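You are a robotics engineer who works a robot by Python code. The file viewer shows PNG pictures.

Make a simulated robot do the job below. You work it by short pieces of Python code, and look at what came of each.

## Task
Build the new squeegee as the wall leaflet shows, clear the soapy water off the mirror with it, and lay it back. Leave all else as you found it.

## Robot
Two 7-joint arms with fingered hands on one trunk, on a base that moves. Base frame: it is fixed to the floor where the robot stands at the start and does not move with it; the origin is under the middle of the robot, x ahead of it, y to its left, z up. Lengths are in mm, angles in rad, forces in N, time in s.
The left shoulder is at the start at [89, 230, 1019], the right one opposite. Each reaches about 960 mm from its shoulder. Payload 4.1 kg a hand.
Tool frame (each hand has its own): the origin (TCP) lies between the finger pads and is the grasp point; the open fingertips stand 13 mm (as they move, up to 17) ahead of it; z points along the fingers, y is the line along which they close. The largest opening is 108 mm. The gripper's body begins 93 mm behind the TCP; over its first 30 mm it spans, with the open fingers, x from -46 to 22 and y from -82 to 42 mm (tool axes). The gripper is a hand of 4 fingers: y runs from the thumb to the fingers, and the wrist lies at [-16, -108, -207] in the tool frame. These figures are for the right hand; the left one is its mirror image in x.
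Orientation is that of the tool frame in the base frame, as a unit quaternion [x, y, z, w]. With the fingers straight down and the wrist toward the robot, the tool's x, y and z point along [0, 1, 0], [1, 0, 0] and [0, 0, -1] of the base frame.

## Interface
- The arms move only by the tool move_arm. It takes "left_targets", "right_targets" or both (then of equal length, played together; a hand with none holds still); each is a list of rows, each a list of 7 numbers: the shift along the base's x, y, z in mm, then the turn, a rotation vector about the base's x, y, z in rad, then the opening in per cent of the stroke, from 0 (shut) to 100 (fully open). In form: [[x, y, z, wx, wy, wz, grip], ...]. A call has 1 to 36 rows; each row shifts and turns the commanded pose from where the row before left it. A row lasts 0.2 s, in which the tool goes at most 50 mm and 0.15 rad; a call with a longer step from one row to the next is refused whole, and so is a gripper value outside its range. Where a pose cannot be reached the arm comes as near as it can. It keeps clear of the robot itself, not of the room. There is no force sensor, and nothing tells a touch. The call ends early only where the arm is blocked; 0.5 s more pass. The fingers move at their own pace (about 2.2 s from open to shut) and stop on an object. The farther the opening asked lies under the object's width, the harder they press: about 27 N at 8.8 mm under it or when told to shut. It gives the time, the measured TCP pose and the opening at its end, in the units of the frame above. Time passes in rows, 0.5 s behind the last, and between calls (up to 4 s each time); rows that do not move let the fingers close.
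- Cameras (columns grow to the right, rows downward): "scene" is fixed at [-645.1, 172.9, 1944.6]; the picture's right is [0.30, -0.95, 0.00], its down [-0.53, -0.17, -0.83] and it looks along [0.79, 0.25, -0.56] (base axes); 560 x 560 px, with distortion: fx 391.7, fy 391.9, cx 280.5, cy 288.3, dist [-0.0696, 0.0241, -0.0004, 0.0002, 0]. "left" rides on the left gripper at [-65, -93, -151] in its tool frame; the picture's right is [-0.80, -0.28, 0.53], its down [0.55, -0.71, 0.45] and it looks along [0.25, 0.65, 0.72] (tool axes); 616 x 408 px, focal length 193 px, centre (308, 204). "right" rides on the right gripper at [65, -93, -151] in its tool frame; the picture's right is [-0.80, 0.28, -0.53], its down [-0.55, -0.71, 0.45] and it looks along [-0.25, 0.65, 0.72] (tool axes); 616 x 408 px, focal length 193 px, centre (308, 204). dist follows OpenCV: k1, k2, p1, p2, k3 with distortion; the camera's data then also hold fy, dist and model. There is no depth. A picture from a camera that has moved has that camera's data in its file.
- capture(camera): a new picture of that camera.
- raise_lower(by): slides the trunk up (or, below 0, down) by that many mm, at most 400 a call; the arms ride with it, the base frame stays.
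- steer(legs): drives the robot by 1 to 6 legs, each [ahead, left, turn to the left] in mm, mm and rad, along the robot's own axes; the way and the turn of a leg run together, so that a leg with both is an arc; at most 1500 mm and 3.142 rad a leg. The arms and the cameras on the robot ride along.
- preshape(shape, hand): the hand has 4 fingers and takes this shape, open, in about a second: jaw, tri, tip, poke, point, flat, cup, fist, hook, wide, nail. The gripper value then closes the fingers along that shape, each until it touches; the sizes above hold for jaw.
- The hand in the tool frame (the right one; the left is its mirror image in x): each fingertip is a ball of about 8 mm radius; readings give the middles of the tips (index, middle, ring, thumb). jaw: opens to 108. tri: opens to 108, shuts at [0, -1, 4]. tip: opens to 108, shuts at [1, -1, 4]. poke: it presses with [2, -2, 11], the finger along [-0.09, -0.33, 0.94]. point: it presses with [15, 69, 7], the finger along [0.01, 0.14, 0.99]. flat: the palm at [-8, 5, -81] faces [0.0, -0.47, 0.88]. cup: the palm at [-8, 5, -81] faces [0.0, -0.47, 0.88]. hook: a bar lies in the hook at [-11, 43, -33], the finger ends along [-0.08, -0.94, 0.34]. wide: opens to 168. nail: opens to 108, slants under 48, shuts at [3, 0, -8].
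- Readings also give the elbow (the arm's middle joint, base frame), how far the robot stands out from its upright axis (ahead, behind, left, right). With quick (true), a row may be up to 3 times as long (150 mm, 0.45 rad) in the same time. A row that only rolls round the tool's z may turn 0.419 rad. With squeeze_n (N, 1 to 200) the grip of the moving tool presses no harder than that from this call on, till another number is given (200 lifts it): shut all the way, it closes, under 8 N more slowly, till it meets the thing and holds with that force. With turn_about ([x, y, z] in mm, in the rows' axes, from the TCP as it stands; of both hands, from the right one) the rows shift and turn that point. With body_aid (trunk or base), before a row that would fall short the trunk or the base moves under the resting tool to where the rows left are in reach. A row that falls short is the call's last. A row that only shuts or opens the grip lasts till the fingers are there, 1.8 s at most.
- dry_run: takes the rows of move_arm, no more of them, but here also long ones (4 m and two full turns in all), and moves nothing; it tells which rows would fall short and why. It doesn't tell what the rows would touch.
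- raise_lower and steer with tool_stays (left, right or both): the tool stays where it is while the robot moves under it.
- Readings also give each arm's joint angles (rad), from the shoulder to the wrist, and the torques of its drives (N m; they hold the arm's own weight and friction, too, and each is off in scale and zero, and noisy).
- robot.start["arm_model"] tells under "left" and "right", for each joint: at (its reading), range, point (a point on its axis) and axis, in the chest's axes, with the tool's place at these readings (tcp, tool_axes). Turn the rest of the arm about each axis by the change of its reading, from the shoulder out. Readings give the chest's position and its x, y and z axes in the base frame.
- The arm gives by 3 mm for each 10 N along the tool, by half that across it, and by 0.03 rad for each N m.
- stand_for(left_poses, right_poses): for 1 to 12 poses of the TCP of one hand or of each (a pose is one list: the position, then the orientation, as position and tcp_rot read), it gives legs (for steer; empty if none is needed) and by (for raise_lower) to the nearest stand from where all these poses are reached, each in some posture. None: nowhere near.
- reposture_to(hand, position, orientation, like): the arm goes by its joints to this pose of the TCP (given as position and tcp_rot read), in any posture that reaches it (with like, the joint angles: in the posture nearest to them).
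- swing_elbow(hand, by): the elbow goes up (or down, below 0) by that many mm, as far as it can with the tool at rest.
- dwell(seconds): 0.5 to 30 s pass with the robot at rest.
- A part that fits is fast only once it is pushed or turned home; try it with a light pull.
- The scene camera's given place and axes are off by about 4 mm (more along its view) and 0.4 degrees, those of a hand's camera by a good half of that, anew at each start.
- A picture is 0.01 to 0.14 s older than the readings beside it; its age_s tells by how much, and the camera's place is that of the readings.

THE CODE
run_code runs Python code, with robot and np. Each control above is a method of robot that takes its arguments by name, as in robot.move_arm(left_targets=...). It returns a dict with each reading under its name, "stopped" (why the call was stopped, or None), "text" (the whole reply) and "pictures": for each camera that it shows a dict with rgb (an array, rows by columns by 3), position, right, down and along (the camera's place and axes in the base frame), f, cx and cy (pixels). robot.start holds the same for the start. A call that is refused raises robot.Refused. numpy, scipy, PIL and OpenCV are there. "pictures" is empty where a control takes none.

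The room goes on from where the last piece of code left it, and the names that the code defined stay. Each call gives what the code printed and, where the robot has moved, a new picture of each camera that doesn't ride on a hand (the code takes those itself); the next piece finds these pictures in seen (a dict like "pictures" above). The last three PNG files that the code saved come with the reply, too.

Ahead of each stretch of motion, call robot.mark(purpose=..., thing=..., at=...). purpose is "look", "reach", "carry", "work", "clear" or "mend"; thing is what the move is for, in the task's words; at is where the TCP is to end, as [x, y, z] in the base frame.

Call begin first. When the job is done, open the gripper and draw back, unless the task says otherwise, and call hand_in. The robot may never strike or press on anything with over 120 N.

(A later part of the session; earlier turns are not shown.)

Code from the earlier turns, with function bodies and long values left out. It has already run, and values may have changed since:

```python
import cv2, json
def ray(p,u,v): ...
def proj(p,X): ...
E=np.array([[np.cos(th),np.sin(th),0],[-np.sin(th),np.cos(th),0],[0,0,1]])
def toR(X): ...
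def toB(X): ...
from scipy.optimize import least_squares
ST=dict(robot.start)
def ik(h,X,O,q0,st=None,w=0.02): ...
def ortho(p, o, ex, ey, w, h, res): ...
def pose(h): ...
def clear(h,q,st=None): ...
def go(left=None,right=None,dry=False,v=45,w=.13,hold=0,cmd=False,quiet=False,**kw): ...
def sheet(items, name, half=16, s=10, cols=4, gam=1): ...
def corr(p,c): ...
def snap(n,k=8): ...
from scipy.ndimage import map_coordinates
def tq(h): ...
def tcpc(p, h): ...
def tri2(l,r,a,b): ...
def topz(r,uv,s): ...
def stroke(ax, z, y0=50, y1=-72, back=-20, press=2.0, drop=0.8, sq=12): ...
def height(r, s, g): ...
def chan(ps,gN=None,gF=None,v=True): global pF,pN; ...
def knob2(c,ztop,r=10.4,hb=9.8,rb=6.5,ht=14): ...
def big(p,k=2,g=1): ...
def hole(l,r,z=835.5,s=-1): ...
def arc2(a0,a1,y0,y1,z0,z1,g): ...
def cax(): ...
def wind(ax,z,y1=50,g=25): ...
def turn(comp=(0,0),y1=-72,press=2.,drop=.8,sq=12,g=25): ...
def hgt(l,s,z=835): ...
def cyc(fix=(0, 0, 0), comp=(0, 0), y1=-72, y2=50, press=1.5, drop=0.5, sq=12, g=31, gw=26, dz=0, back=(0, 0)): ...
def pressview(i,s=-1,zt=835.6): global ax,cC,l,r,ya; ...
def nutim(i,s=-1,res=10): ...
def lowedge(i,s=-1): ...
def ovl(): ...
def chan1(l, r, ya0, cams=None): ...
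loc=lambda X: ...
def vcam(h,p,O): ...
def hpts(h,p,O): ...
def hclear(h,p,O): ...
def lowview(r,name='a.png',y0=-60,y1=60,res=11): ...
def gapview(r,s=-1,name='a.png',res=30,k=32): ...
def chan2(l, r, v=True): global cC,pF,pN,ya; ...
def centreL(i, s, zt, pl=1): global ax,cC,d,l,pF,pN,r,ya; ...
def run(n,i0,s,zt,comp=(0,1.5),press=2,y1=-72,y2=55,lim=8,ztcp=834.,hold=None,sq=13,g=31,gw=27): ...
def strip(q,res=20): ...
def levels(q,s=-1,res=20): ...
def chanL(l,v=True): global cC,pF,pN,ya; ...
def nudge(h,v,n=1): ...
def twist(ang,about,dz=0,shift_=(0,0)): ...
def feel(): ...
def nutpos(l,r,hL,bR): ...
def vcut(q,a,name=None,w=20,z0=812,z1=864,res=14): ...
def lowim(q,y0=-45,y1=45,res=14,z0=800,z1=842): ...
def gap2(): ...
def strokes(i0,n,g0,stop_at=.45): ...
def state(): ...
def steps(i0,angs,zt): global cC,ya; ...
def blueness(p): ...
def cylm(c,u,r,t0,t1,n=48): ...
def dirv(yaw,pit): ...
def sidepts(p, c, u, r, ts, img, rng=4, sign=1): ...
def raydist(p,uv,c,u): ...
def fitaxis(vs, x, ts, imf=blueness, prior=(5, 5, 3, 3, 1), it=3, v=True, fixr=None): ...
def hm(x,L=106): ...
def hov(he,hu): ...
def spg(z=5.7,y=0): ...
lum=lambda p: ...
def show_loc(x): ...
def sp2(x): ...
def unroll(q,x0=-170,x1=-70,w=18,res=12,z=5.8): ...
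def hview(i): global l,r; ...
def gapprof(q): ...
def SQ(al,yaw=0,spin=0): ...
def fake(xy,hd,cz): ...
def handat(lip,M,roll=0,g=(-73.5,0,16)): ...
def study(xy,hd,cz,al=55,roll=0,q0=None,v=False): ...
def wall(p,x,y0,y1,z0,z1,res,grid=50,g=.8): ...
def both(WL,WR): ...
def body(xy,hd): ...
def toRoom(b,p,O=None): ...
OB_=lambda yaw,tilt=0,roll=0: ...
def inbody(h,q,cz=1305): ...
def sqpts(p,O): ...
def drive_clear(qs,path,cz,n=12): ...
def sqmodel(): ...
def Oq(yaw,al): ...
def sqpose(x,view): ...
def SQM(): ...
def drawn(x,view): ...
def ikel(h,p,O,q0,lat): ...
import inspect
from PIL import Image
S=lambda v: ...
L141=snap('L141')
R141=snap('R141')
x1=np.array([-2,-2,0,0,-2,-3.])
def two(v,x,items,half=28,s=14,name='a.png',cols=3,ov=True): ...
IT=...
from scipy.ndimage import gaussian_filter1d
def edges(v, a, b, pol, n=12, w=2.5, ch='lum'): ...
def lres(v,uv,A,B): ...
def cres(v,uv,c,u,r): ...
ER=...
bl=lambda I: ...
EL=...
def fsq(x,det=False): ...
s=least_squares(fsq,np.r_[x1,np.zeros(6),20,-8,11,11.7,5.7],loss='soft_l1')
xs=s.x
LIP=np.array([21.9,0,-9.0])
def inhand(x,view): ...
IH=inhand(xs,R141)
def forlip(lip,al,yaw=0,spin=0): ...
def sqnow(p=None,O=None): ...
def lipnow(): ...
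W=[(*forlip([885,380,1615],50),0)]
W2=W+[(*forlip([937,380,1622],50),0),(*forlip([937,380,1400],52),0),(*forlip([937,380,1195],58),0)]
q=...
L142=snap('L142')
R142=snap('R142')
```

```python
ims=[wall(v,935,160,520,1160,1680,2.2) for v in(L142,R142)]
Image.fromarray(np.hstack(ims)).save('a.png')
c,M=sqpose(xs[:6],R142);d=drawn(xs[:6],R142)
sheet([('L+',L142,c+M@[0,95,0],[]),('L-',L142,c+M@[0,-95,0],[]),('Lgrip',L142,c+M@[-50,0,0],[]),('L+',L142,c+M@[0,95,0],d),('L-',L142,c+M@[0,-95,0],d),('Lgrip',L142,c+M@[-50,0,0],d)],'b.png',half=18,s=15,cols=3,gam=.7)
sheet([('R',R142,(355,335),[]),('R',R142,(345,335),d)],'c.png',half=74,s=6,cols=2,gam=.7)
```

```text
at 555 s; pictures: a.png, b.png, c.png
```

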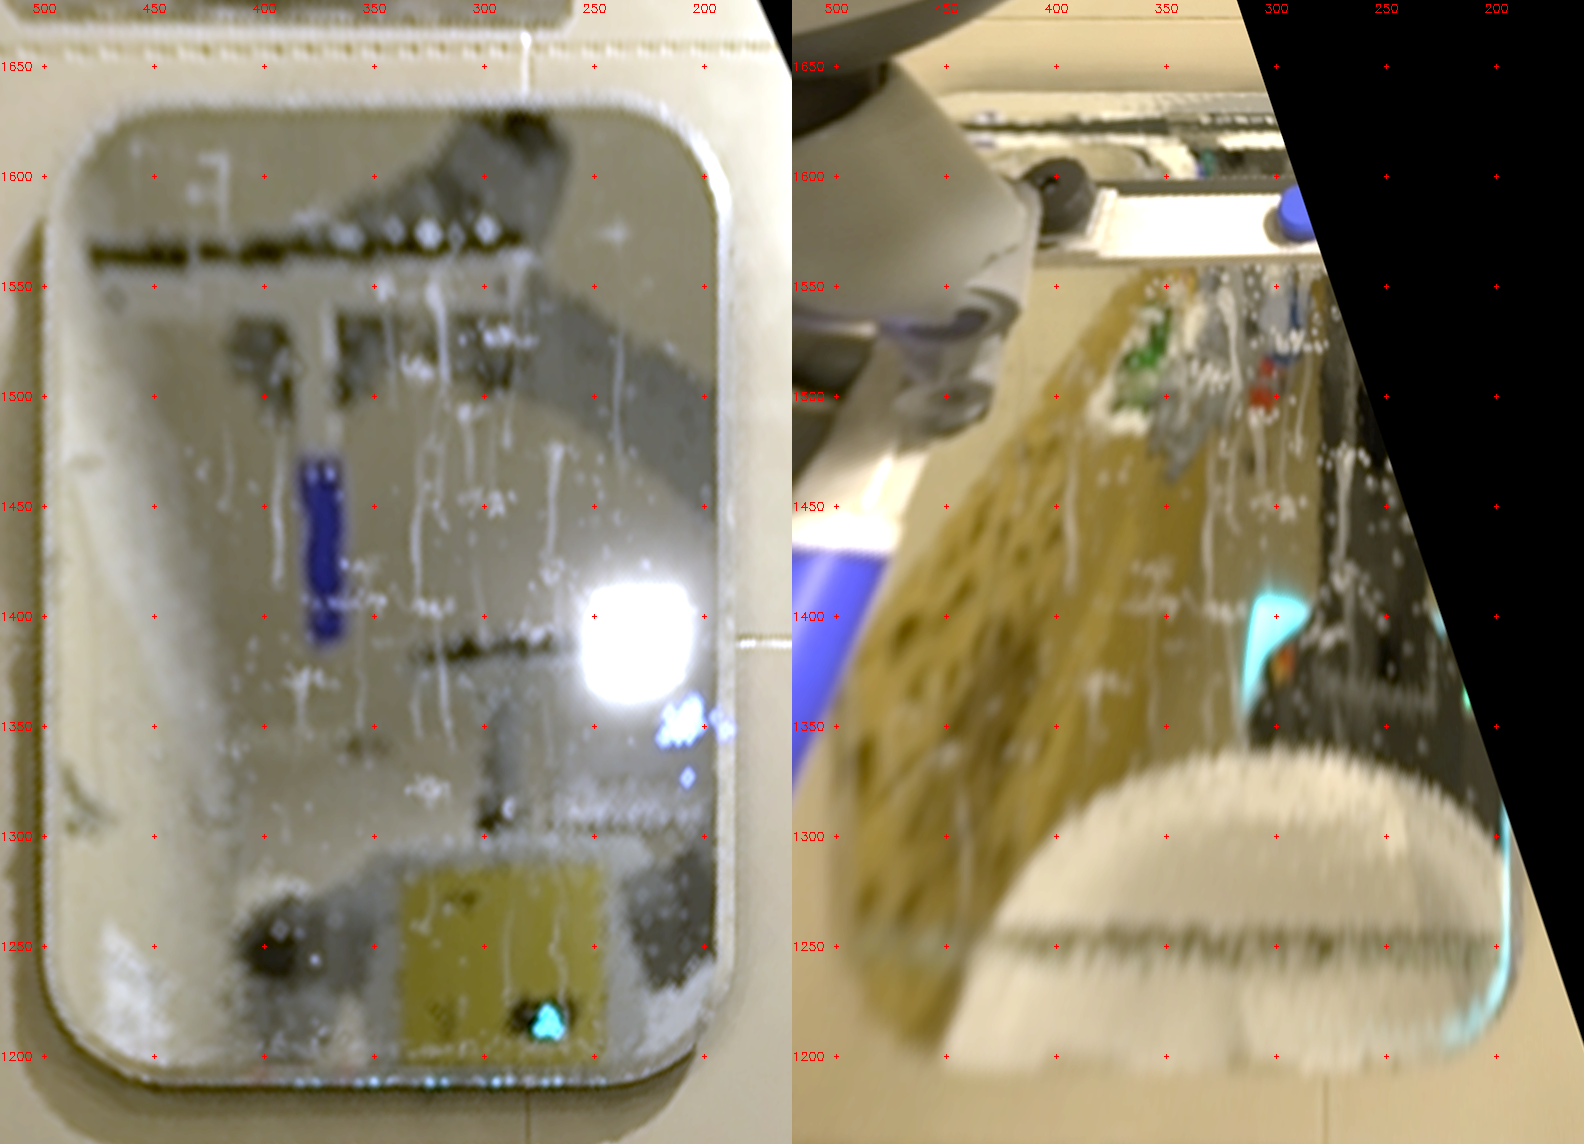

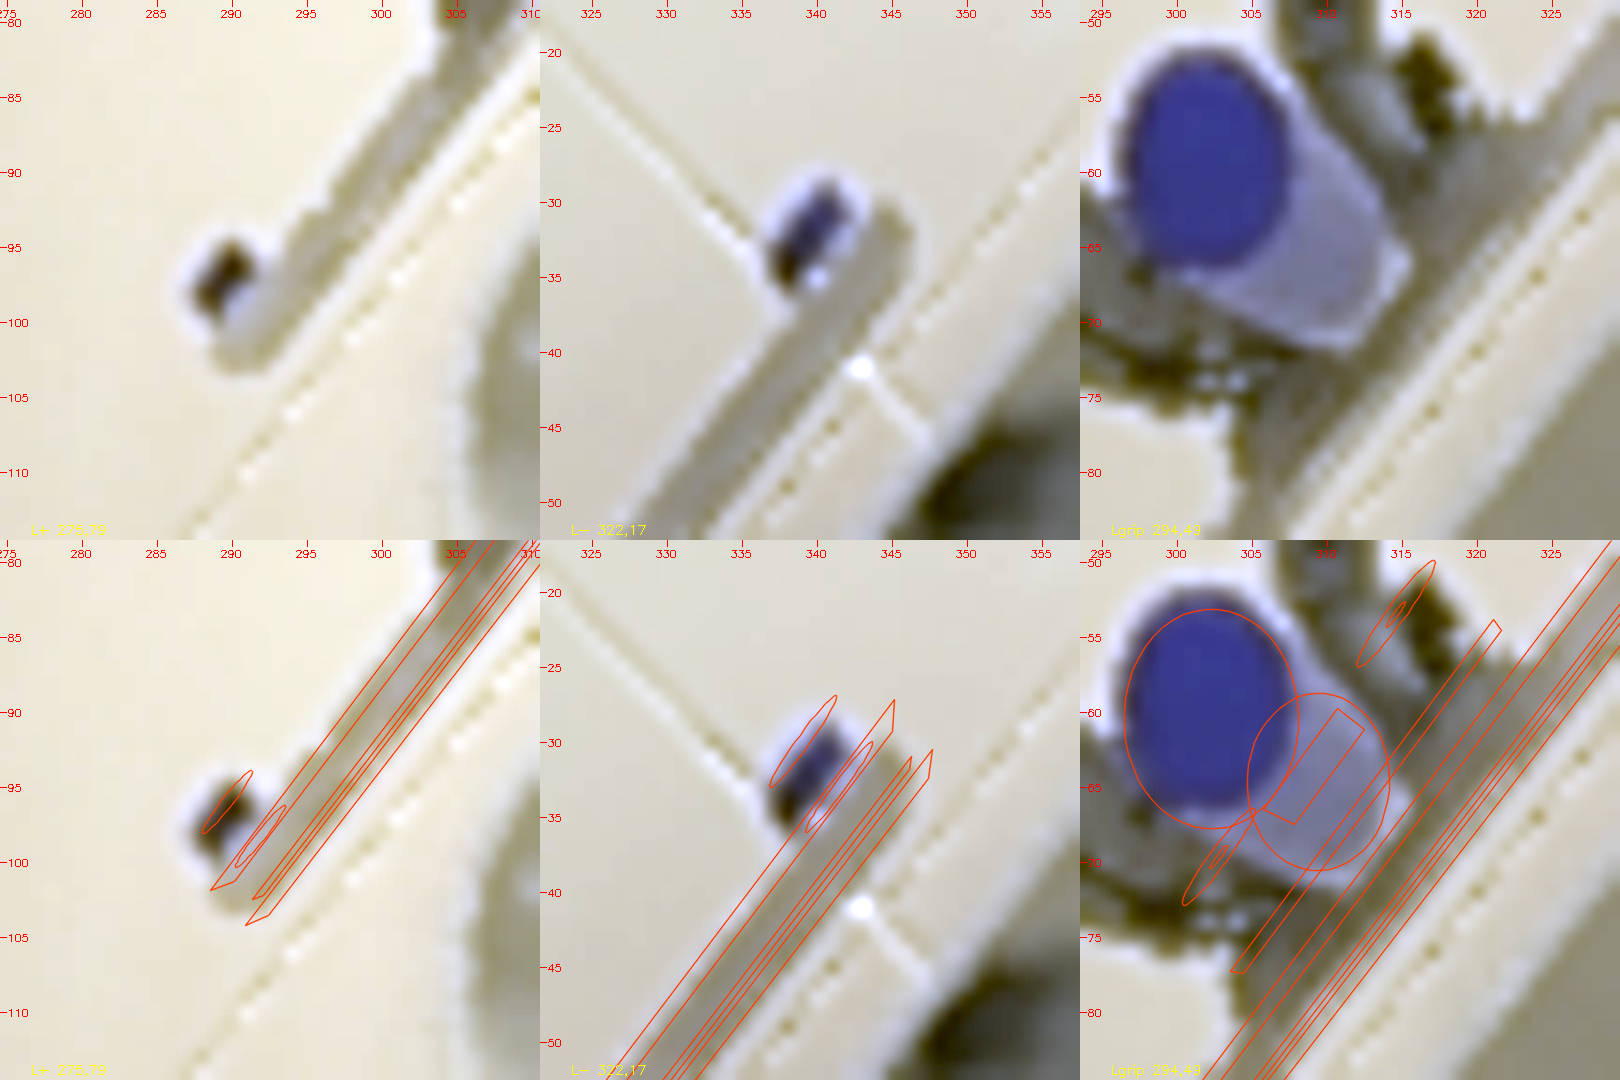

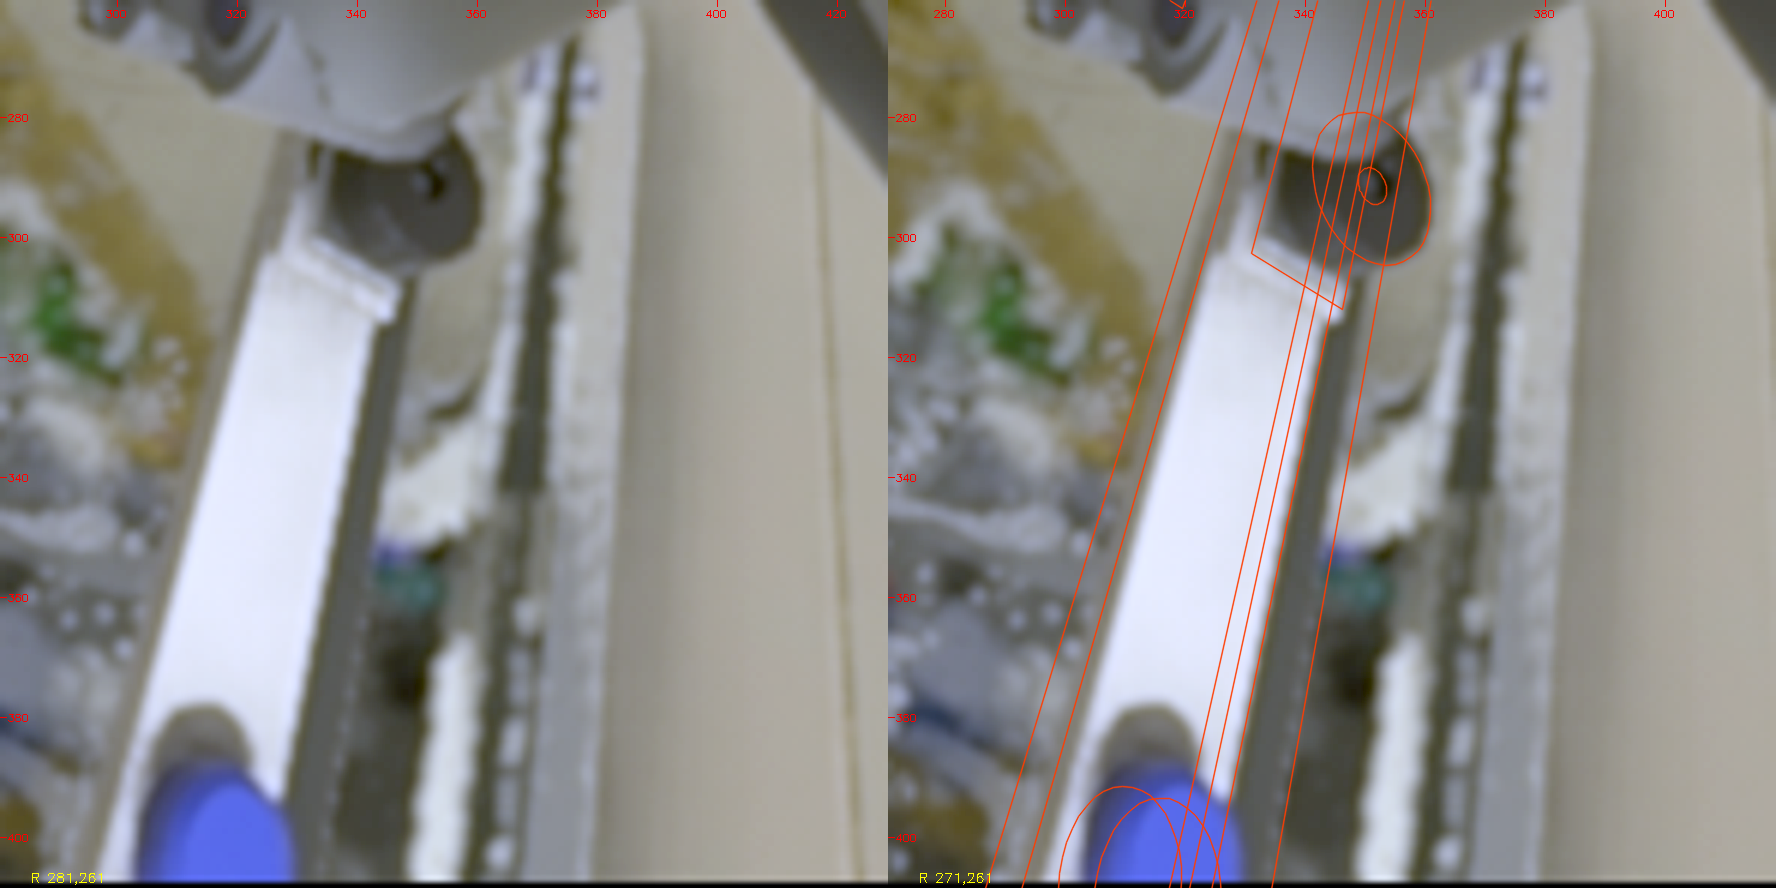

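```python
from scipy.ndimage import gaussian_filter, grey_opening
def foamim(v,x=935,res=2,box=(170,510,1170,1650)):
    y0,y1,z0,z1=box;im=ortho(v,[x,y1,z1],[0,-1,0],[0,0,-1],y1-y0,z1-z0,res).astype(float);g=im[...,2]*1.5+im[...,1]*.3
    g=gaussian_filter(g,1.5);return g-grey_opening(g,size=(25,25))
FL=foamim(L142);FR=foamim(R142);FL1=foamim(L141)
def matchf(A,B,y,z,h=16,sr=14,res=2):
    u=int((510-y)*res);v=int((1650-z)*res);T=A[v-h*res:v+h*res,u-h*res:u+h*res].astype(np.float32);S_=B[v-h*res-sr:v+h*res+sr,u-h*res-sr:u+h*res+sr].astype(np.float32)
    m=cv2.matchTemplate(S_,T,cv2.TM_CCOEFF_NORMED);j,i=np.unravel_index(m.argmax(),m.shape)
    if min(i,j)<1 or max(i,j)>2*sr-1: return None
    di=.5*(m[j,i-1]-m[j,i+1])/(m[j,i-1]-2*m[j,i]+m[j,i+1]);dj=.5*(m[j-1,i]-m[j+1,i])/(m[j-1,i]-2*m[j,i]+m[j+1,i])
    return -(i+di-sr)/res,-(j+dj-sr)/res,m.max()
FM=[]
for y,z in[(330,1512),(290,1527),(268,1473),(297,1452),(268,1420),(382,1371),(325,1404),(357,1421),(393,1420),(308,1490),(245,1455),(320,1548),(385,1514),(325,1445),(280,1392),(335,1350),(360,1406),(400,1455)]:
    for A,v in((FL1,L141),(FL,L142)):
        m=matchf(A,FR,y,z,13)
        if m and m[2]>.55:
            a=proj(v,toB([935,y,z]))[0];b=proj(R142,toB([935,y+m[0],z+m[1]]))[0];X,e=tri2(v,R142,a,b);FM.append((a,b));print((y,z),np.round(m,2).tolist(),X,e);break
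Image.fromarray((np.hstack([FL1/40,FL/40,FR/30]).clip(0,1)*255).astype(np.uint8)).save('a.png')
```

```text
(330, 1512) [1.92, -1.55, 0.81] [ 933.7  330.8 1511.2] 0.8
(290, 1527) [2.0, -1.76, 0.83] [ 933.6  291.  1526. ] 0.88
(268, 1473) [2.35, -1.42, 0.94] [ 933.9  269.3 1472.3] 1.1
(297, 1452) [2.11, -1.31, 0.98] [ 934.   298.1 1451.5] 0.96
(268, 1420) [2.14, -1.46, 0.9] [ 934.   269.2 1419.4] 1.0
(382, 1371) [1.48, -0.53, 0.97] [ 934.6  382.6 1371. ] 0.66
(325, 1404) [1.88, -0.93, 0.98] [ 934.3  325.9 1403.8] 0.86
(357, 1421) [1.87, -0.6, 0.97] [ 934.4  357.8 1420.9] 0.85
(393, 1420) [1.57, -0.87, 0.96] [ 934.3  393.6 1419.8] 0.64
(308, 1490) [2.1, -1.4, 0.95] [ 933.9  309.  1489.4] 0.94
(245, 1455) [2.44, -1.53, 0.85] [ 933.9  246.4 1454.2] 1.16
(320, 1548) [1.68, -2.56, 0.77] [ 932.9  320.7 1546.5] 0.6
(325, 1445) [1.85, -1.2, 0.98] [ 934.1  325.8 1444.6] 0.81
(335, 1350) [2.03, 1.37, 0.78] [ 935.6  336.1 1350.4] 1.11
(360, 1406) [1.69, -0.7, 0.96] [ 934.4  360.7 1405.9] 0.75
(400, 1455) [1.53, -0.89, 0.92] [ 934.2  400.5 1454.8] 0.6
at 555 s; pictures: none, as the robot has not moved
```

```python
def ridge(v,a,b,n=12,w=3,sg=-1):
    a=np.array(a,float);b=np.array(b,float);d=(b-a)/np.linalg.norm(b-a);nr=np.array([d[1],-d[0]]);I=v['rgb'].astype(float)[...,:2].mean(2);s=np.arange(-w-2,w+2.01,.1);out=[]
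    for t in np.linspace(0,1,n):
        c=a+(b-a)*t;P=c+s[:,None,None]*nr+np.linspace(-2,2,9)[None,:,None]*d
        g=gaussian_filter1d(map_coordinates(I,[P[...,1],P[...,0]],order=3,mode='nearest').mean(1),8)*sg;g[np.abs(s)>w]=-1e9;k=g.argmax()
        if abs(s[k])<w-.15: out.append(c+s[k]*nr)
    return np.array(out)
ER2={'tl':edges(R142,(324,306),(304.3,377),1),'tr':edges(R142,(342.5,318),(327.8,388),-1),'lip':edges(R142,(349.7,310),(344.3,349),1),
 'h1':edges(R142,(222,177),(284,219),1,w=4,ch=lambda I:I[...,0]+I[...,1]),'h2':edges(R142,(215,205),(272,241),-1,w=4,ch=lambda I:I[...,0]+I[...,1]),
 'rl':edges(R142,(372.3,275),(365.5,338),-1,w=2.5)}
EL2={'mid':np.r_[ridge(L142,(294,98),(303,85.5),6),ridge(L142,(329,52),(343,35),8)],'ref':ridge(L142,(315,115),(357,63),20)}
for D in(ER2,EL2):
  for k in D: print(k,len(D[k]),np.std(np.polyval(np.polyfit(D[k][:,1],D[k][:,0],1),D[k][:,1])-D[k][:,0]).round(2),np.polyfit(D[k][:,1],D[k][:,0],1).round(3).tolist())
sheet([('R',R142,(345,335),[p for k in ER2 for p in ER2[k]]),('R',R142,(240,205),[p for k in ER2 for p in ER2[k]]),('L',L142,(325,75),[p for k in EL2 for p in EL2[k]])],'a.png',half=64,s=5,cols=3,gam=.7)
def bluec(v,uv,h=7):
    u,w_=np.round(uv).astype(int);I=v['rgb'][w_-h:w_+h+1,u-h:u+h+1].astype(float);g=I[...,0]+I[...,1];W_=np.clip(np.median(g)*.62-g,0,None);Y,X=np.mgrid[-h:h+1,-h:h+1];return np.array([u+(W_*X).sum()/W_.sum(),w_+(W_*Y).sum()/W_.sum()])
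print(bluec(L142,(289.5,97),5),bluec(L142,(339.5,32.3),5))
```

```text
tl 12 0.05 [-0.267, 405.384]
tr 12 0.06 [-0.197, 404.909]
lip 12 0.07 [-0.173, 403.718]
h1 12 0.27 [1.583, -62.502]
h2 12 0.31 [1.599, -113.417]
rl 12 0.16 [-0.147, 413.375]
mid 11 0.31 [-0.782, 370.311]
ref 19 0.39 [-0.834, 410.159]
[289.5  97.2] [339.3  32.5]
at 555 s; pictures: a.png
```

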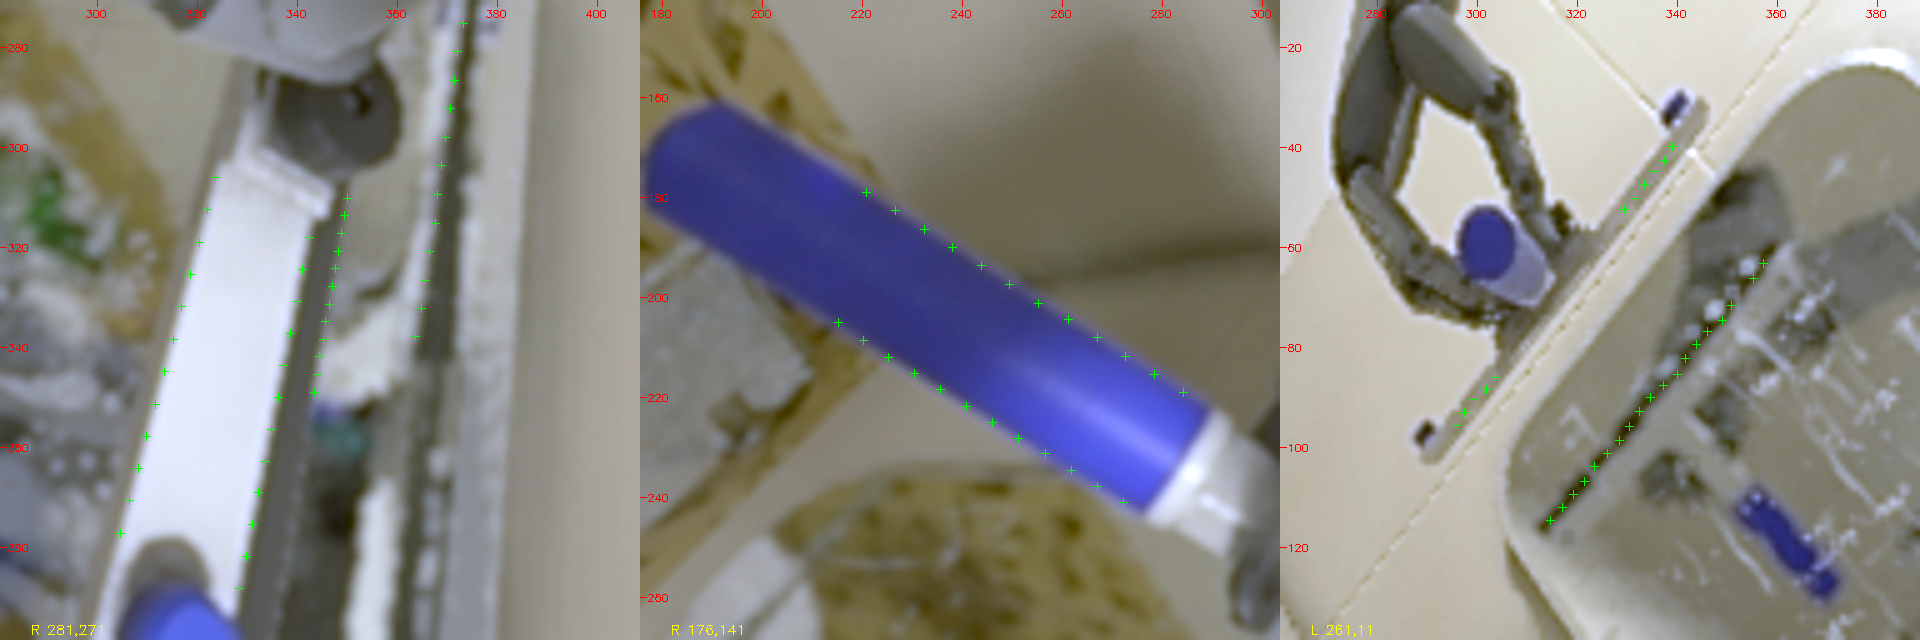

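```python
def fsq2(x,det=False):
    c,M=sqpose(x[:6],R142);S=lambda *v:c+M@np.array(v,float);L=corr(L142,x[6:12]);lx,lz,hw,rr,hz,gx,gy,gz,o1,o2,o3,hl=x[12:24]
    n=np.array([1,gy/1000,gz/1000]);n/=np.linalg.norm(n);g0=np.array([gx,340,1450]);mir=lambda P:P-2*n*((P-g0)@n)
    ln=lambda v,uv,X,Z,f=lambda P:P:lres(v,uv,f(S(X,-100,Z)),f(S(X,100,Z)))
    fm=[]
    for a,b in FM:
        o,d=ray(R142,*b);o=toR(o);d=toR(d);X=o+d*((g0-o)@n)/(d@n);fm+=list(proj(L,toB(X))[0]-a)
    o={'tl':ln(R142,ER2['tl'],-hw,0)/.2,'tr':ln(R142,ER2['tr'],hw,0)/.2,'lip':ln(R142,ER2['lip'],lx,lz)/.3,
       'h':cres(R142,np.r_[ER2['h1'],ER2['h2']],S(-120,0,hz),M[:,0],rr)/.4,'stud':(proj(R142,toB(S(0,-24,22.6)))[0]-[352,291])/.5,
       'col':(proj(R142,toB(S(-73.5,0,hz)))[0]-[283.3,233])/.6,'rl':ln(R142,ER2['rl'],lx,lz+o1,mir)/.3,
       'Lmid':ln(L,EL2['mid'],0,-5+o2)/.4,'Lref':ln(L,EL2['ref'],17,-6+o3,mir)/.4,
       'Lplug':np.r_[proj(L,toB(S(-2,hl,5)))[0]-[289.5,97.2],proj(L,toB(S(-2,-hl,5)))[0]-[339.3,32.5]]/.2,'foam':np.array(fm)/.2,
       'prior':np.r_[x[6:12]/[1.5,1.5,1.5,5,5,5],(hw-10.5)/.5,(rr-11.7)/.3,(hz-5.7)/.5,(lx-21.7)/.7,(lz+8.5)/1.5,gy/6,gz/4,o1/2,o2/2,o3/2,(hl-99)/.7]}
    if det: return {k:np.round([v.mean(),np.sqrt((v**2).mean())],2).tolist() for k,v in o.items()}
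    return np.concatenate(list(o.values()))
s=least_squares(fsq2,np.r_[xs,934,0,0,0,0,0,99],loss='soft_l1');xt=s.x;print(xt.round(2).tolist());print(fsq2(xt,True));print(np.sqrt(np.diag(np.linalg.inv(s.jac.T@s.jac))).round(2).tolist())
IH=inhand(xt,R142);LIP=np.array([xt[12],0,xt[13]]);lipnow();print(tcpc(R142,'right')[0],pose('right')[0])
d=drawn(xt[:6],R142);sheet([('R',R142,(345,335),d),('L',corr(L142,xt[6:12]),(320,70),d)],'c.png',half=74,s=6,cols=2,gam=.7)
```

```text
[-1.32, -1.29, -0.85, 1.76, -0.3, -4.27, 1.99, 0.14, 0.37, -1.66, -0.36, 2.05, 22.09, -8.22, 10.27, 11.64, 5.54, 935.52, -3.67, -0.6, -7.32, -0.4, -9.13, 98.76]
{'tl': [0.02, 0.35], 'tr': [-0.01, 0.28], 'lip': [-0.02, 0.25], 'h': [-0.05, 0.44], 'stud': [-0.47, 0.87], 'col': [0.56, 0.57], 'rl': [0.01, 1.37], 'Lmid': [0.05, 0.65], 'Lref': [0.32, 0.88], 'Lplug': [-0.27, 0.49], 'foam': [0.03, 0.78], 'prior': [-0.48, 1.49]}
[0.48, 0.49, 0.8, 0.22, 0.37, 0.17, 2.0, 1.4, 1.39, 2.31, 3.42, 2.21, 0.66, 1.01, 0.08, 0.11, 0.49, 0.76, 2.62, 2.59, 0.79, 0.52, 4.43, 0.41]
lip L [ 883.4  494.6 1613. ] R [ 888.9  272.7 1614.2] mid [ 886.2  383.6 1613.6] alpha 50.9
[ 817.2  383.5 1581.9] [ 818.   383.7 1581.9]
at 555 s; pictures: c.png
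```

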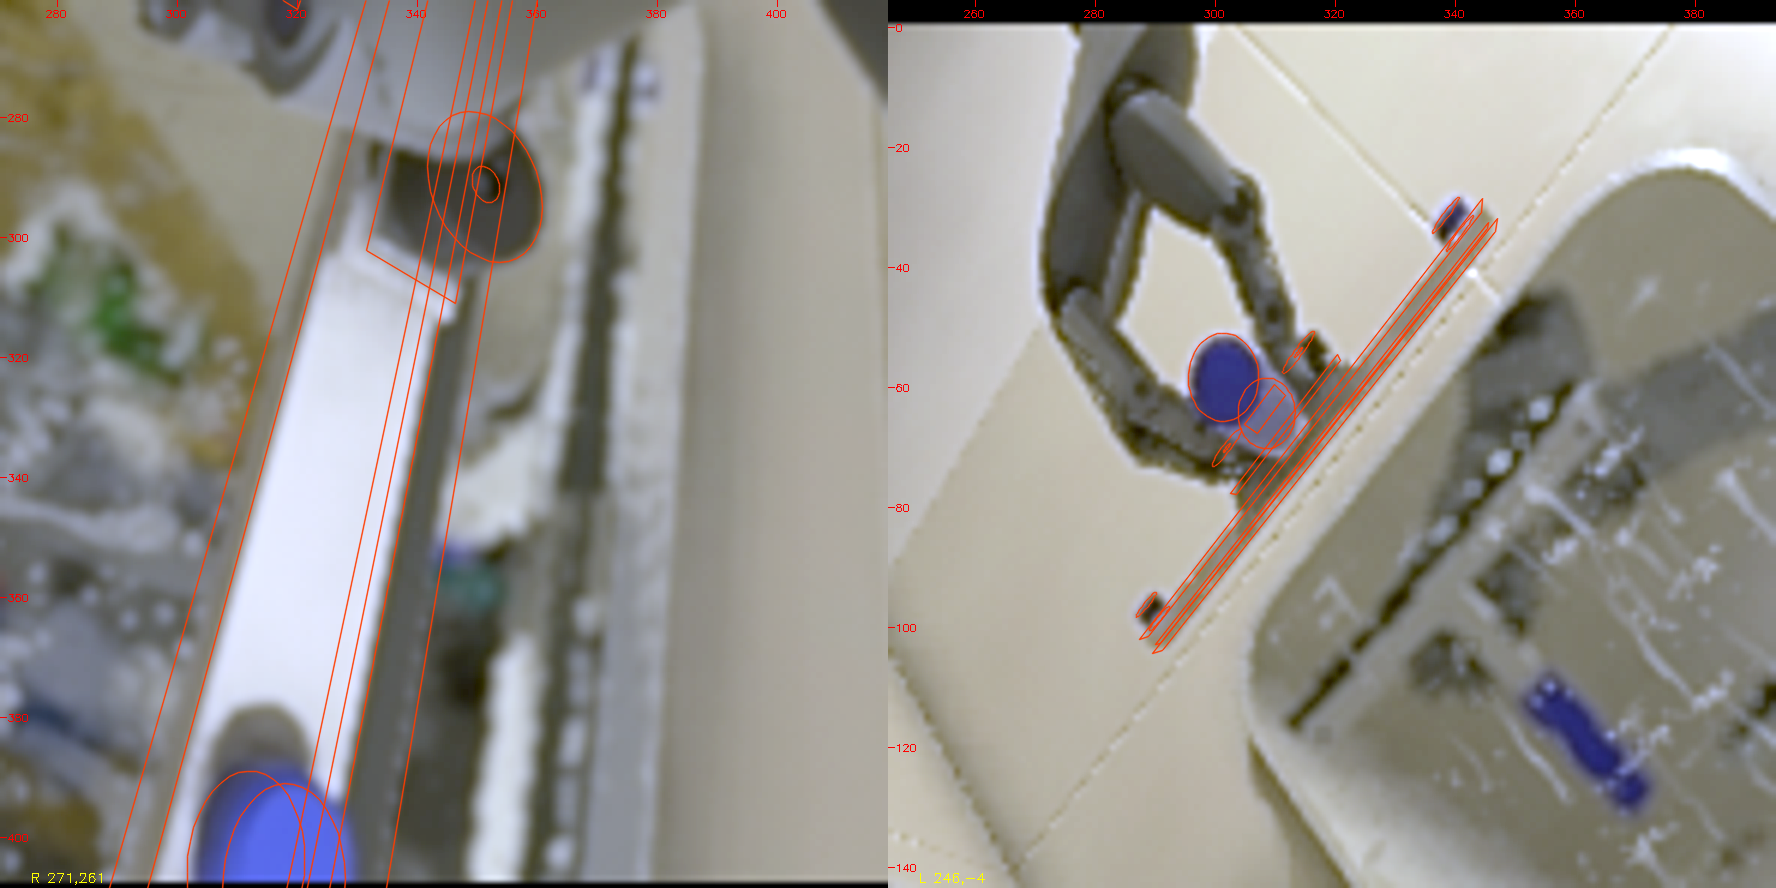

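```python
src=inspect.getsource(fsq2).replace("ER2['rl'],lx,lz+o1,mir","ER2['rl'],hw,-9.2+o1,mir").replace("EL2['ref'],17,-6+o3,mir","EL2['ref'],16.3+o3,-7,mir").replace('fsq2','fsq3')
exec(src)
x_=xt.copy();x_[20:23]=0
s=least_squares(fsq3,x_,loss='soft_l1');xt=s.x;print(xt.round(2).tolist());print(fsq3(xt,True));print(np.sqrt(np.diag(np.linalg.inv(s.jac.T@s.jac))).round(2).tolist())
IH=inhand(xt,R142);LIP=np.array([xt[12],0,xt[13]]);lipnow()
c,M=sqpose(xt[:6],R142);print([c+M@(LIP+[0,s_*111,0]) for s_ in(1,-1)])
L=corr(L142,xt[6:12])
Image.fromarray(np.hstack([wall(L,xt[17],170,520,1560,1660,5,grid=10)])).save('a.png')
Image.fromarray(np.vstack([wall(L,xt[17],170,520,1160,1260,5,grid=10),wall(R141,xt[17],170,520,1160,1260,5,grid=10)])).save('b.png')
Image.fromarray(wall(R142,xt[17],270,470,1590,1660,8,grid=10)).save('c.png')
```

```text
[-1.22, -1.19, -1.04, 1.74, -0.41, -4.32, 1.16, -0.01, 0.38, -1.94, 0.94, 2.58, 21.87, -7.97, 10.26, 11.66, 5.61, 935.48, -2.51, 2.22, -0.71, -0.38, -2.44, 98.78]
{'tl': [0.04, 0.41], 'tr': [0.01, 0.28], 'lip': [-0.0, 0.26], 'h': [-0.05, 0.44], 'stud': [-0.5, 0.89], 'col': [0.65, 0.66], 'rl': [-0.02, 1.39], 'Lmid': [0.05, 0.65], 'Lref': [0.1, 0.78], 'Lplug': [-0.22, 0.49], 'foam': [-0.02, 0.64], 'prior': [-0.05, 0.47]}
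[0.49, 0.49, 0.8, 0.22, 0.37, 0.17, 1.65, 1.39, 1.39, 2.32, 2.91, 2.13, 0.61, 0.95, 0.08, 0.11, 0.47, 0.78, 2.55, 2.68, 0.49, 0.52, 0.85, 0.4]
lip L [ 883.3  494.6 1613.2] R [ 888.6  272.7 1614.3] mid [ 886.   383.7 1613.7] alpha 50.8
[array([ 882.3,  494.6, 1613. ]), array([ 887.9,  272.6, 1614.4])]
at 555 s; pictures: a.png, b.png, c.png
```

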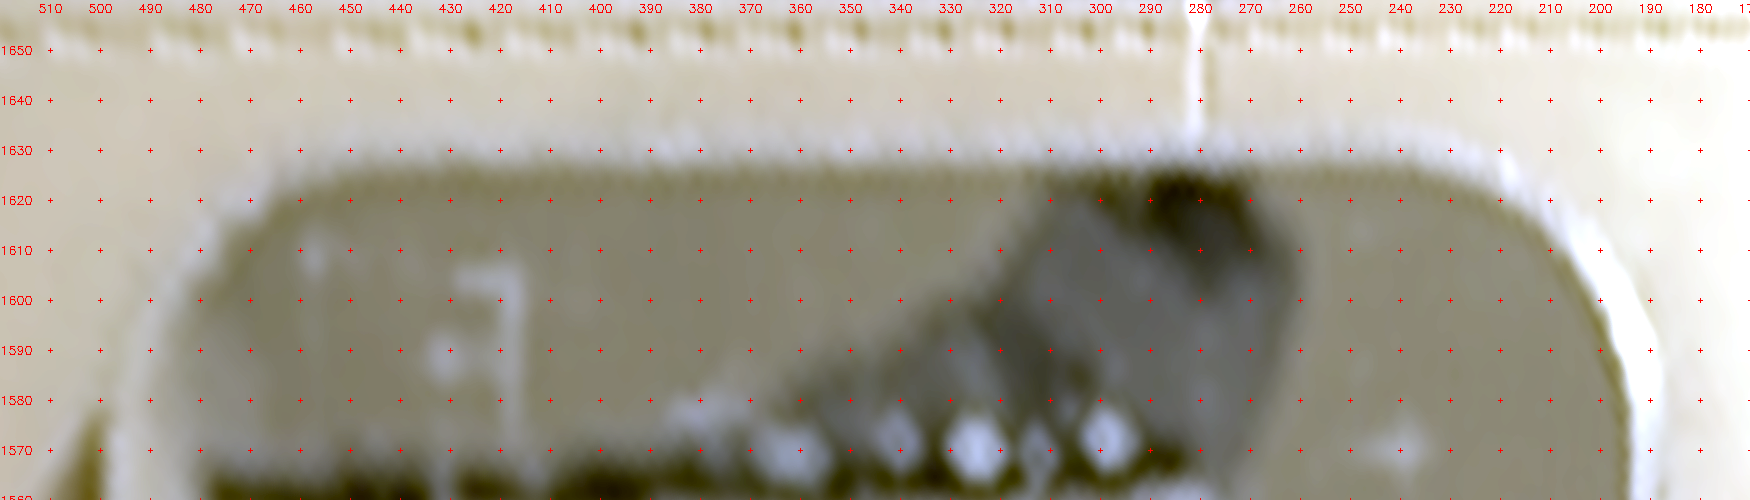

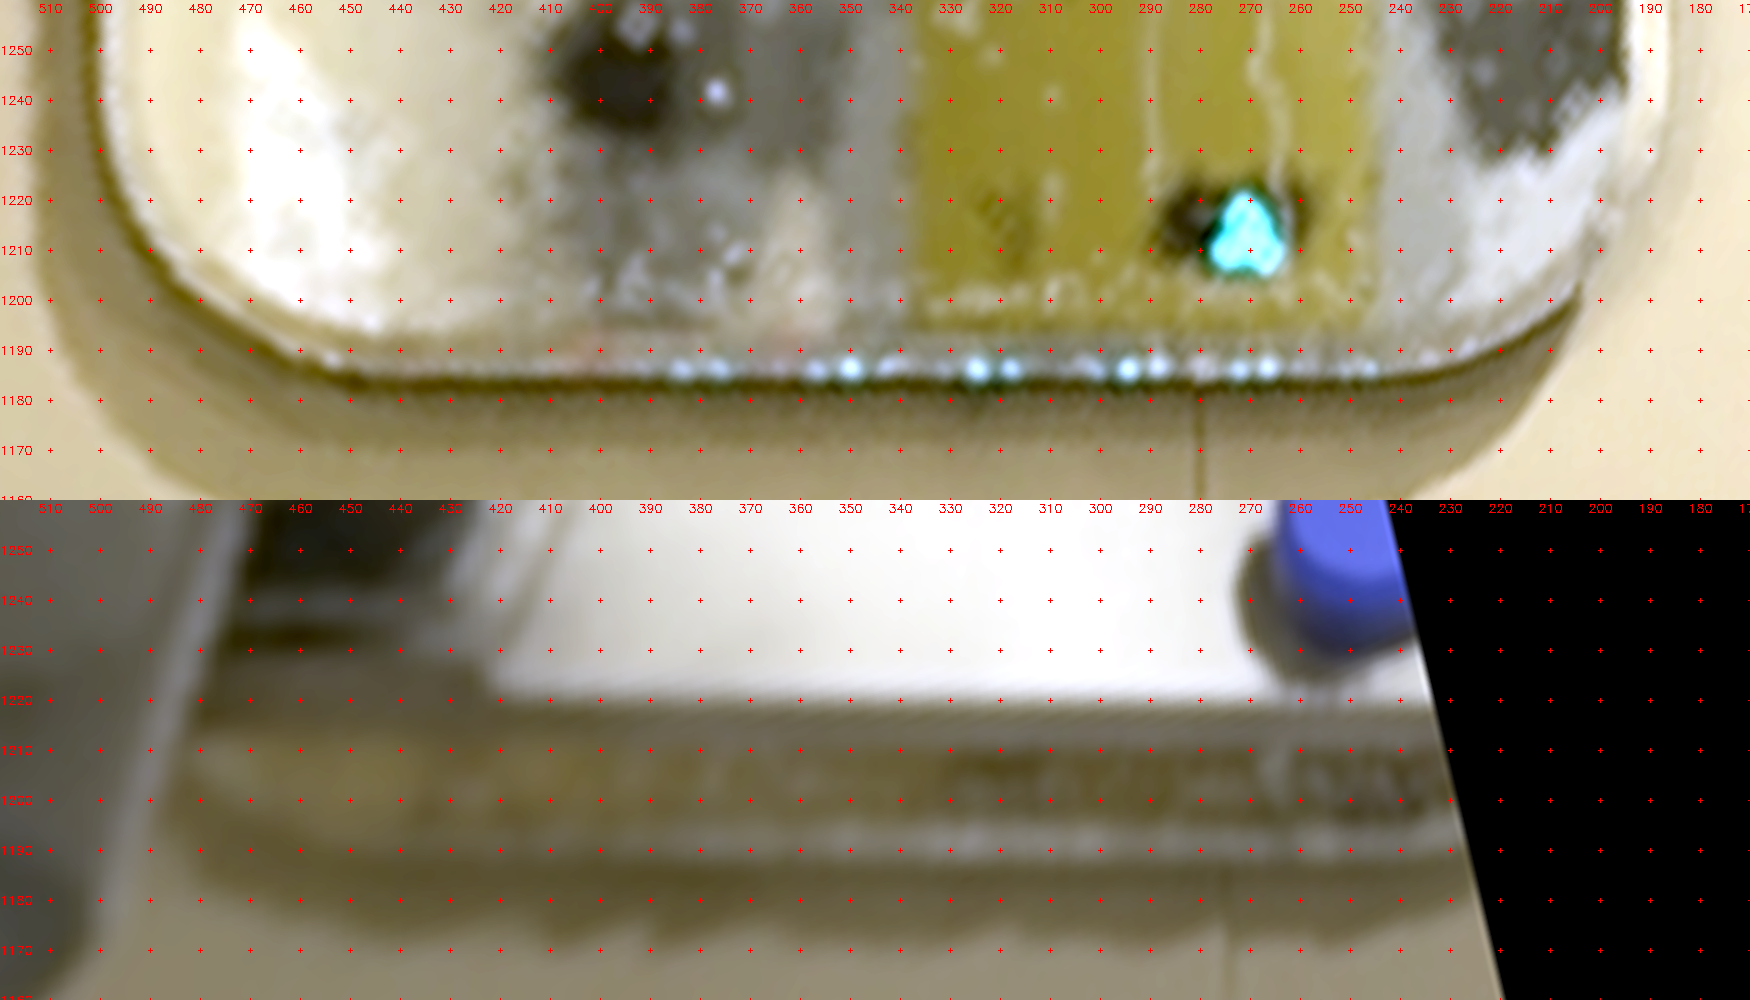

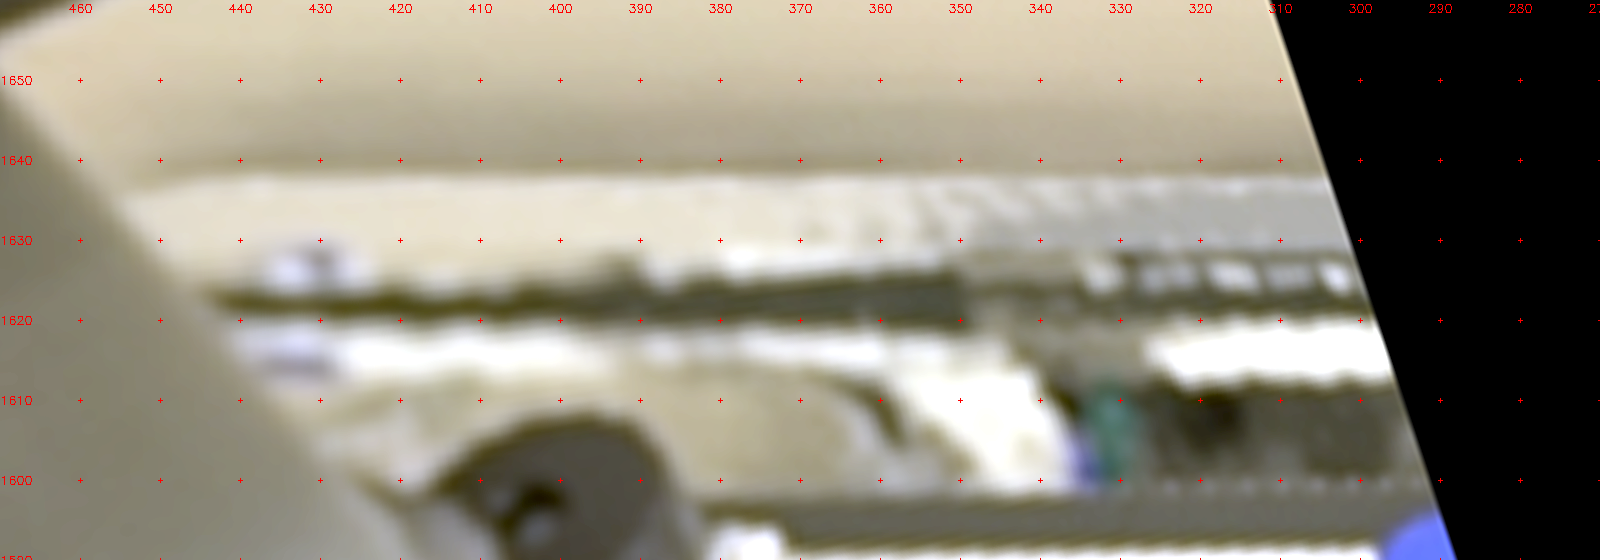

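```python
GX=936.2;YW=-.14
W=[(*forlip([920,380,1624],50,YW),0,20),(*forlip([931.5,380,1627],50,YW),0,7)]
robot.mark(purpose='work',thing='squeegee on the mirror, first stroke',at=[float(v) for v in toB(forlip([939,380,1195],58)[0])])
go(right=W,cmd=True,hold=1)
lipnow();print(ST['right_fingertips']);T0=tq('right');print(T0)
L143=snap('L143');R143=snap('R143')
def fitR(v,x_,show=True):
    # in-hand pose from the right camera's edges, starting at x_
    x_=np.array(x_[:6],float);hw=10.26
    for it in range(2):
        c,M=sqpose(x_,v);P=lambda *a:proj(v,toB(c+M@np.array(a,float)))[0];w=4 if it==0 else 2
        e={'tl':edges(v,P(-hw,-42,0),P(-hw,-85,0),1,w=w),'tr':edges(v,P(hw,-42,0),P(hw,-88,0),-1,w=w)}
        a,b=P(-78,0,5.6),P(-150,0,5.6);d=(b-a)/np.linalg.norm(b-a);nr=np.array([d[1],-d[0]]);rg=lambda I:I[...,0]+I[...,1]-I[...,2]
        e['h1']=edges(v,b+nr*12.6,a+nr*12.3,1,w=w,ch=rg);e['h2']=edges(v,b-nr*12.6,a-nr*12.3,-1,w=w,ch=rg)
        e['col']=edges(v,P(-73.5,0,5.6)+nr*7,P(-73.5,0,5.6)-nr*7,1,w=w,n=5)
        def f(x):
            c,M=sqpose(x,v);S=lambda *a:c+M@np.array(a,float);ln=lambda uv,X,Z:lres(v,uv,S(X,-100,Z),S(X,100,Z))
            return np.r_[ln(e['tl'],-hw,0)/.2,ln(e['tr'],hw,0)/.2,cres(v,np.r_[e['h1'],e['h2']],S(-120,0,5.6),M[:,0],11.66)/.5,((proj(v,toB(S(-73.5,0,5.6)))[0]-e['col'].mean(0))@d-COL0)/.2,(x-xr0)/[1.,.7,1.,1.5,3,3]]
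        x_=least_squares(f,x_,loss='soft_l1').x
    if show: print('in-hand',x_.round(2).tolist(),'rms',np.sqrt((f(x_)**2).mean()).round(2),[len(k) for k in e.values()],f(x_)[-7].round(2))
    return x_,e
xr0=xt[:6].copy();COL0=0
for v in(R141,R142,R143): xa,e=fitR(v,xt)
d=drawn(xa,R143);sheet([('R',R143,(355,335),[]),('R',R143,(345,335),d+[p for k in e for p in e[k]]),('R',R143,(240,205),d+[p for k in e for p in e[k]])],'c.png',half=74,s=4,cols=3,gam=.7)
Image.fromarray(big(L143,5,.7)[0:1150,1300:2600]).save('a.png')
```

```text
right at [ 863.2  383.5 1592.9] err [-0.9  1.5 -1.3] rot err deg [-0.1 -0.2 -0.1] gap 9.9 q [1.852, 0.511, -0.846, 1.182, 1.471, -1.332, -0.557] clear (60, 'fing', 'front')
["right joints allow a turn about the tool's z of: [2.793, -0.524]"]
lip L [ 931.1  492.4 1625.6] R [ 930.   270.4 1626.1] mid [ 930.5  381.4 1625.9] alpha 49.8
[[9.8, 12.2, 4.5], [-9.0, 11.7, 4.1], [-27.2, 11.0, -0.2], [-0.2, -17.1, 3.3]]
[27.9  8.6  7.2 -0.3 -0.8  1.4  0.2]
code197:18: RuntimeWarning: Mean of empty slice.
  return np.r_[ln(e['tl'],-hw,0)/.2,ln(e['tr'],hw,0)/.2,cres(v,np.r_[e['h1'],e['h2']],S(-120,0,5.6),M[:,0],11.66)/.5,((proj(v,toB(S(-73.5,0,5.6)))[0]-e['col'].mean(0))@d-COL0)/.2,(x-xr0)/[1.,.7,1.,1.5,3,3]]
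numpy/_core/_methods.py:144: RuntimeWarning: invalid value encountered in scalar divide
  ret = ret.dtype.type(ret / rcount)
Traceback (most recent call last):
  File "code197", line 23, in <module>
    for v in(R141,R142,R143): xa,e=fitR(v,xt)
                                   ~~~~^^^^^^
  File "code197", line 19, in fitR
    x_=least_squares(f,x_,loss='soft_l1').x
       ~~~~~~~~~~~~~^^^^^^^^^^^^^^^^^^^^^
ValueError: Residuals are not finite in the initial point.
at 557 s; pictures: scene
```

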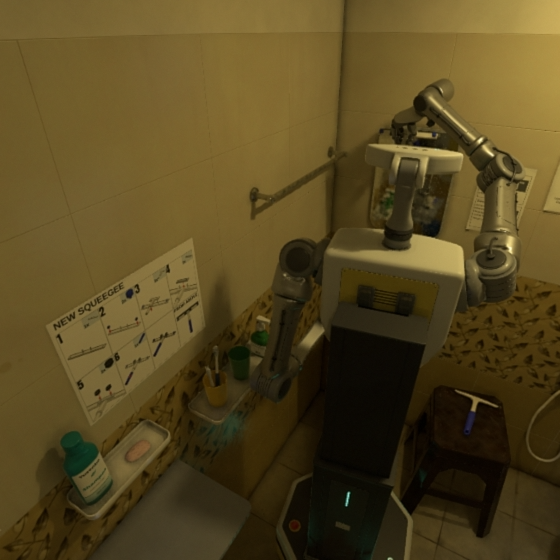

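```python
exec(inspect.getsource(fitR).replace("P(-73.5,0,5.6)-nr*7,1,w=w,n=5","P(-73.5,0,5.6)-nr*7,-1,w=w,n=5").replace('def fitR','def fitR'))
for v in(R141,R142,R143): xa,e=fitR(v,xt)
d=drawn(xa,R143);sheet([('R',R143,(355,335),[]),('R',R143,(345,335),d+[p for k in e for p in e[k]]),('R',R143,(240,205),d+[p for k in e for p in e[k]])],'c.png',half=74,s=4,cols=3,gam=.7)
Image.fromarray(big(L143,5,.7)[0:1150,1300:2600]).save('a.png')
```

```text
in-hand [-0.91, -2.47, -3.45, 2.27, -2.04, -4.6] rms 0.91 [12, 12, 6, 6, 5] -0.48
in-hand [-1.03, -0.51, -0.13, 0.19, 0.79, -5.17] rms 0.44 [12, 12, 2, 1, 5] -0.03
in-hand [-1.05, 1.83, -0.53, -0.37, 2.14, -2.98] rms 1.29 [12, 12, 3, 10, 5] -0.02
at 557 s; pictures: c.png, a.png
```

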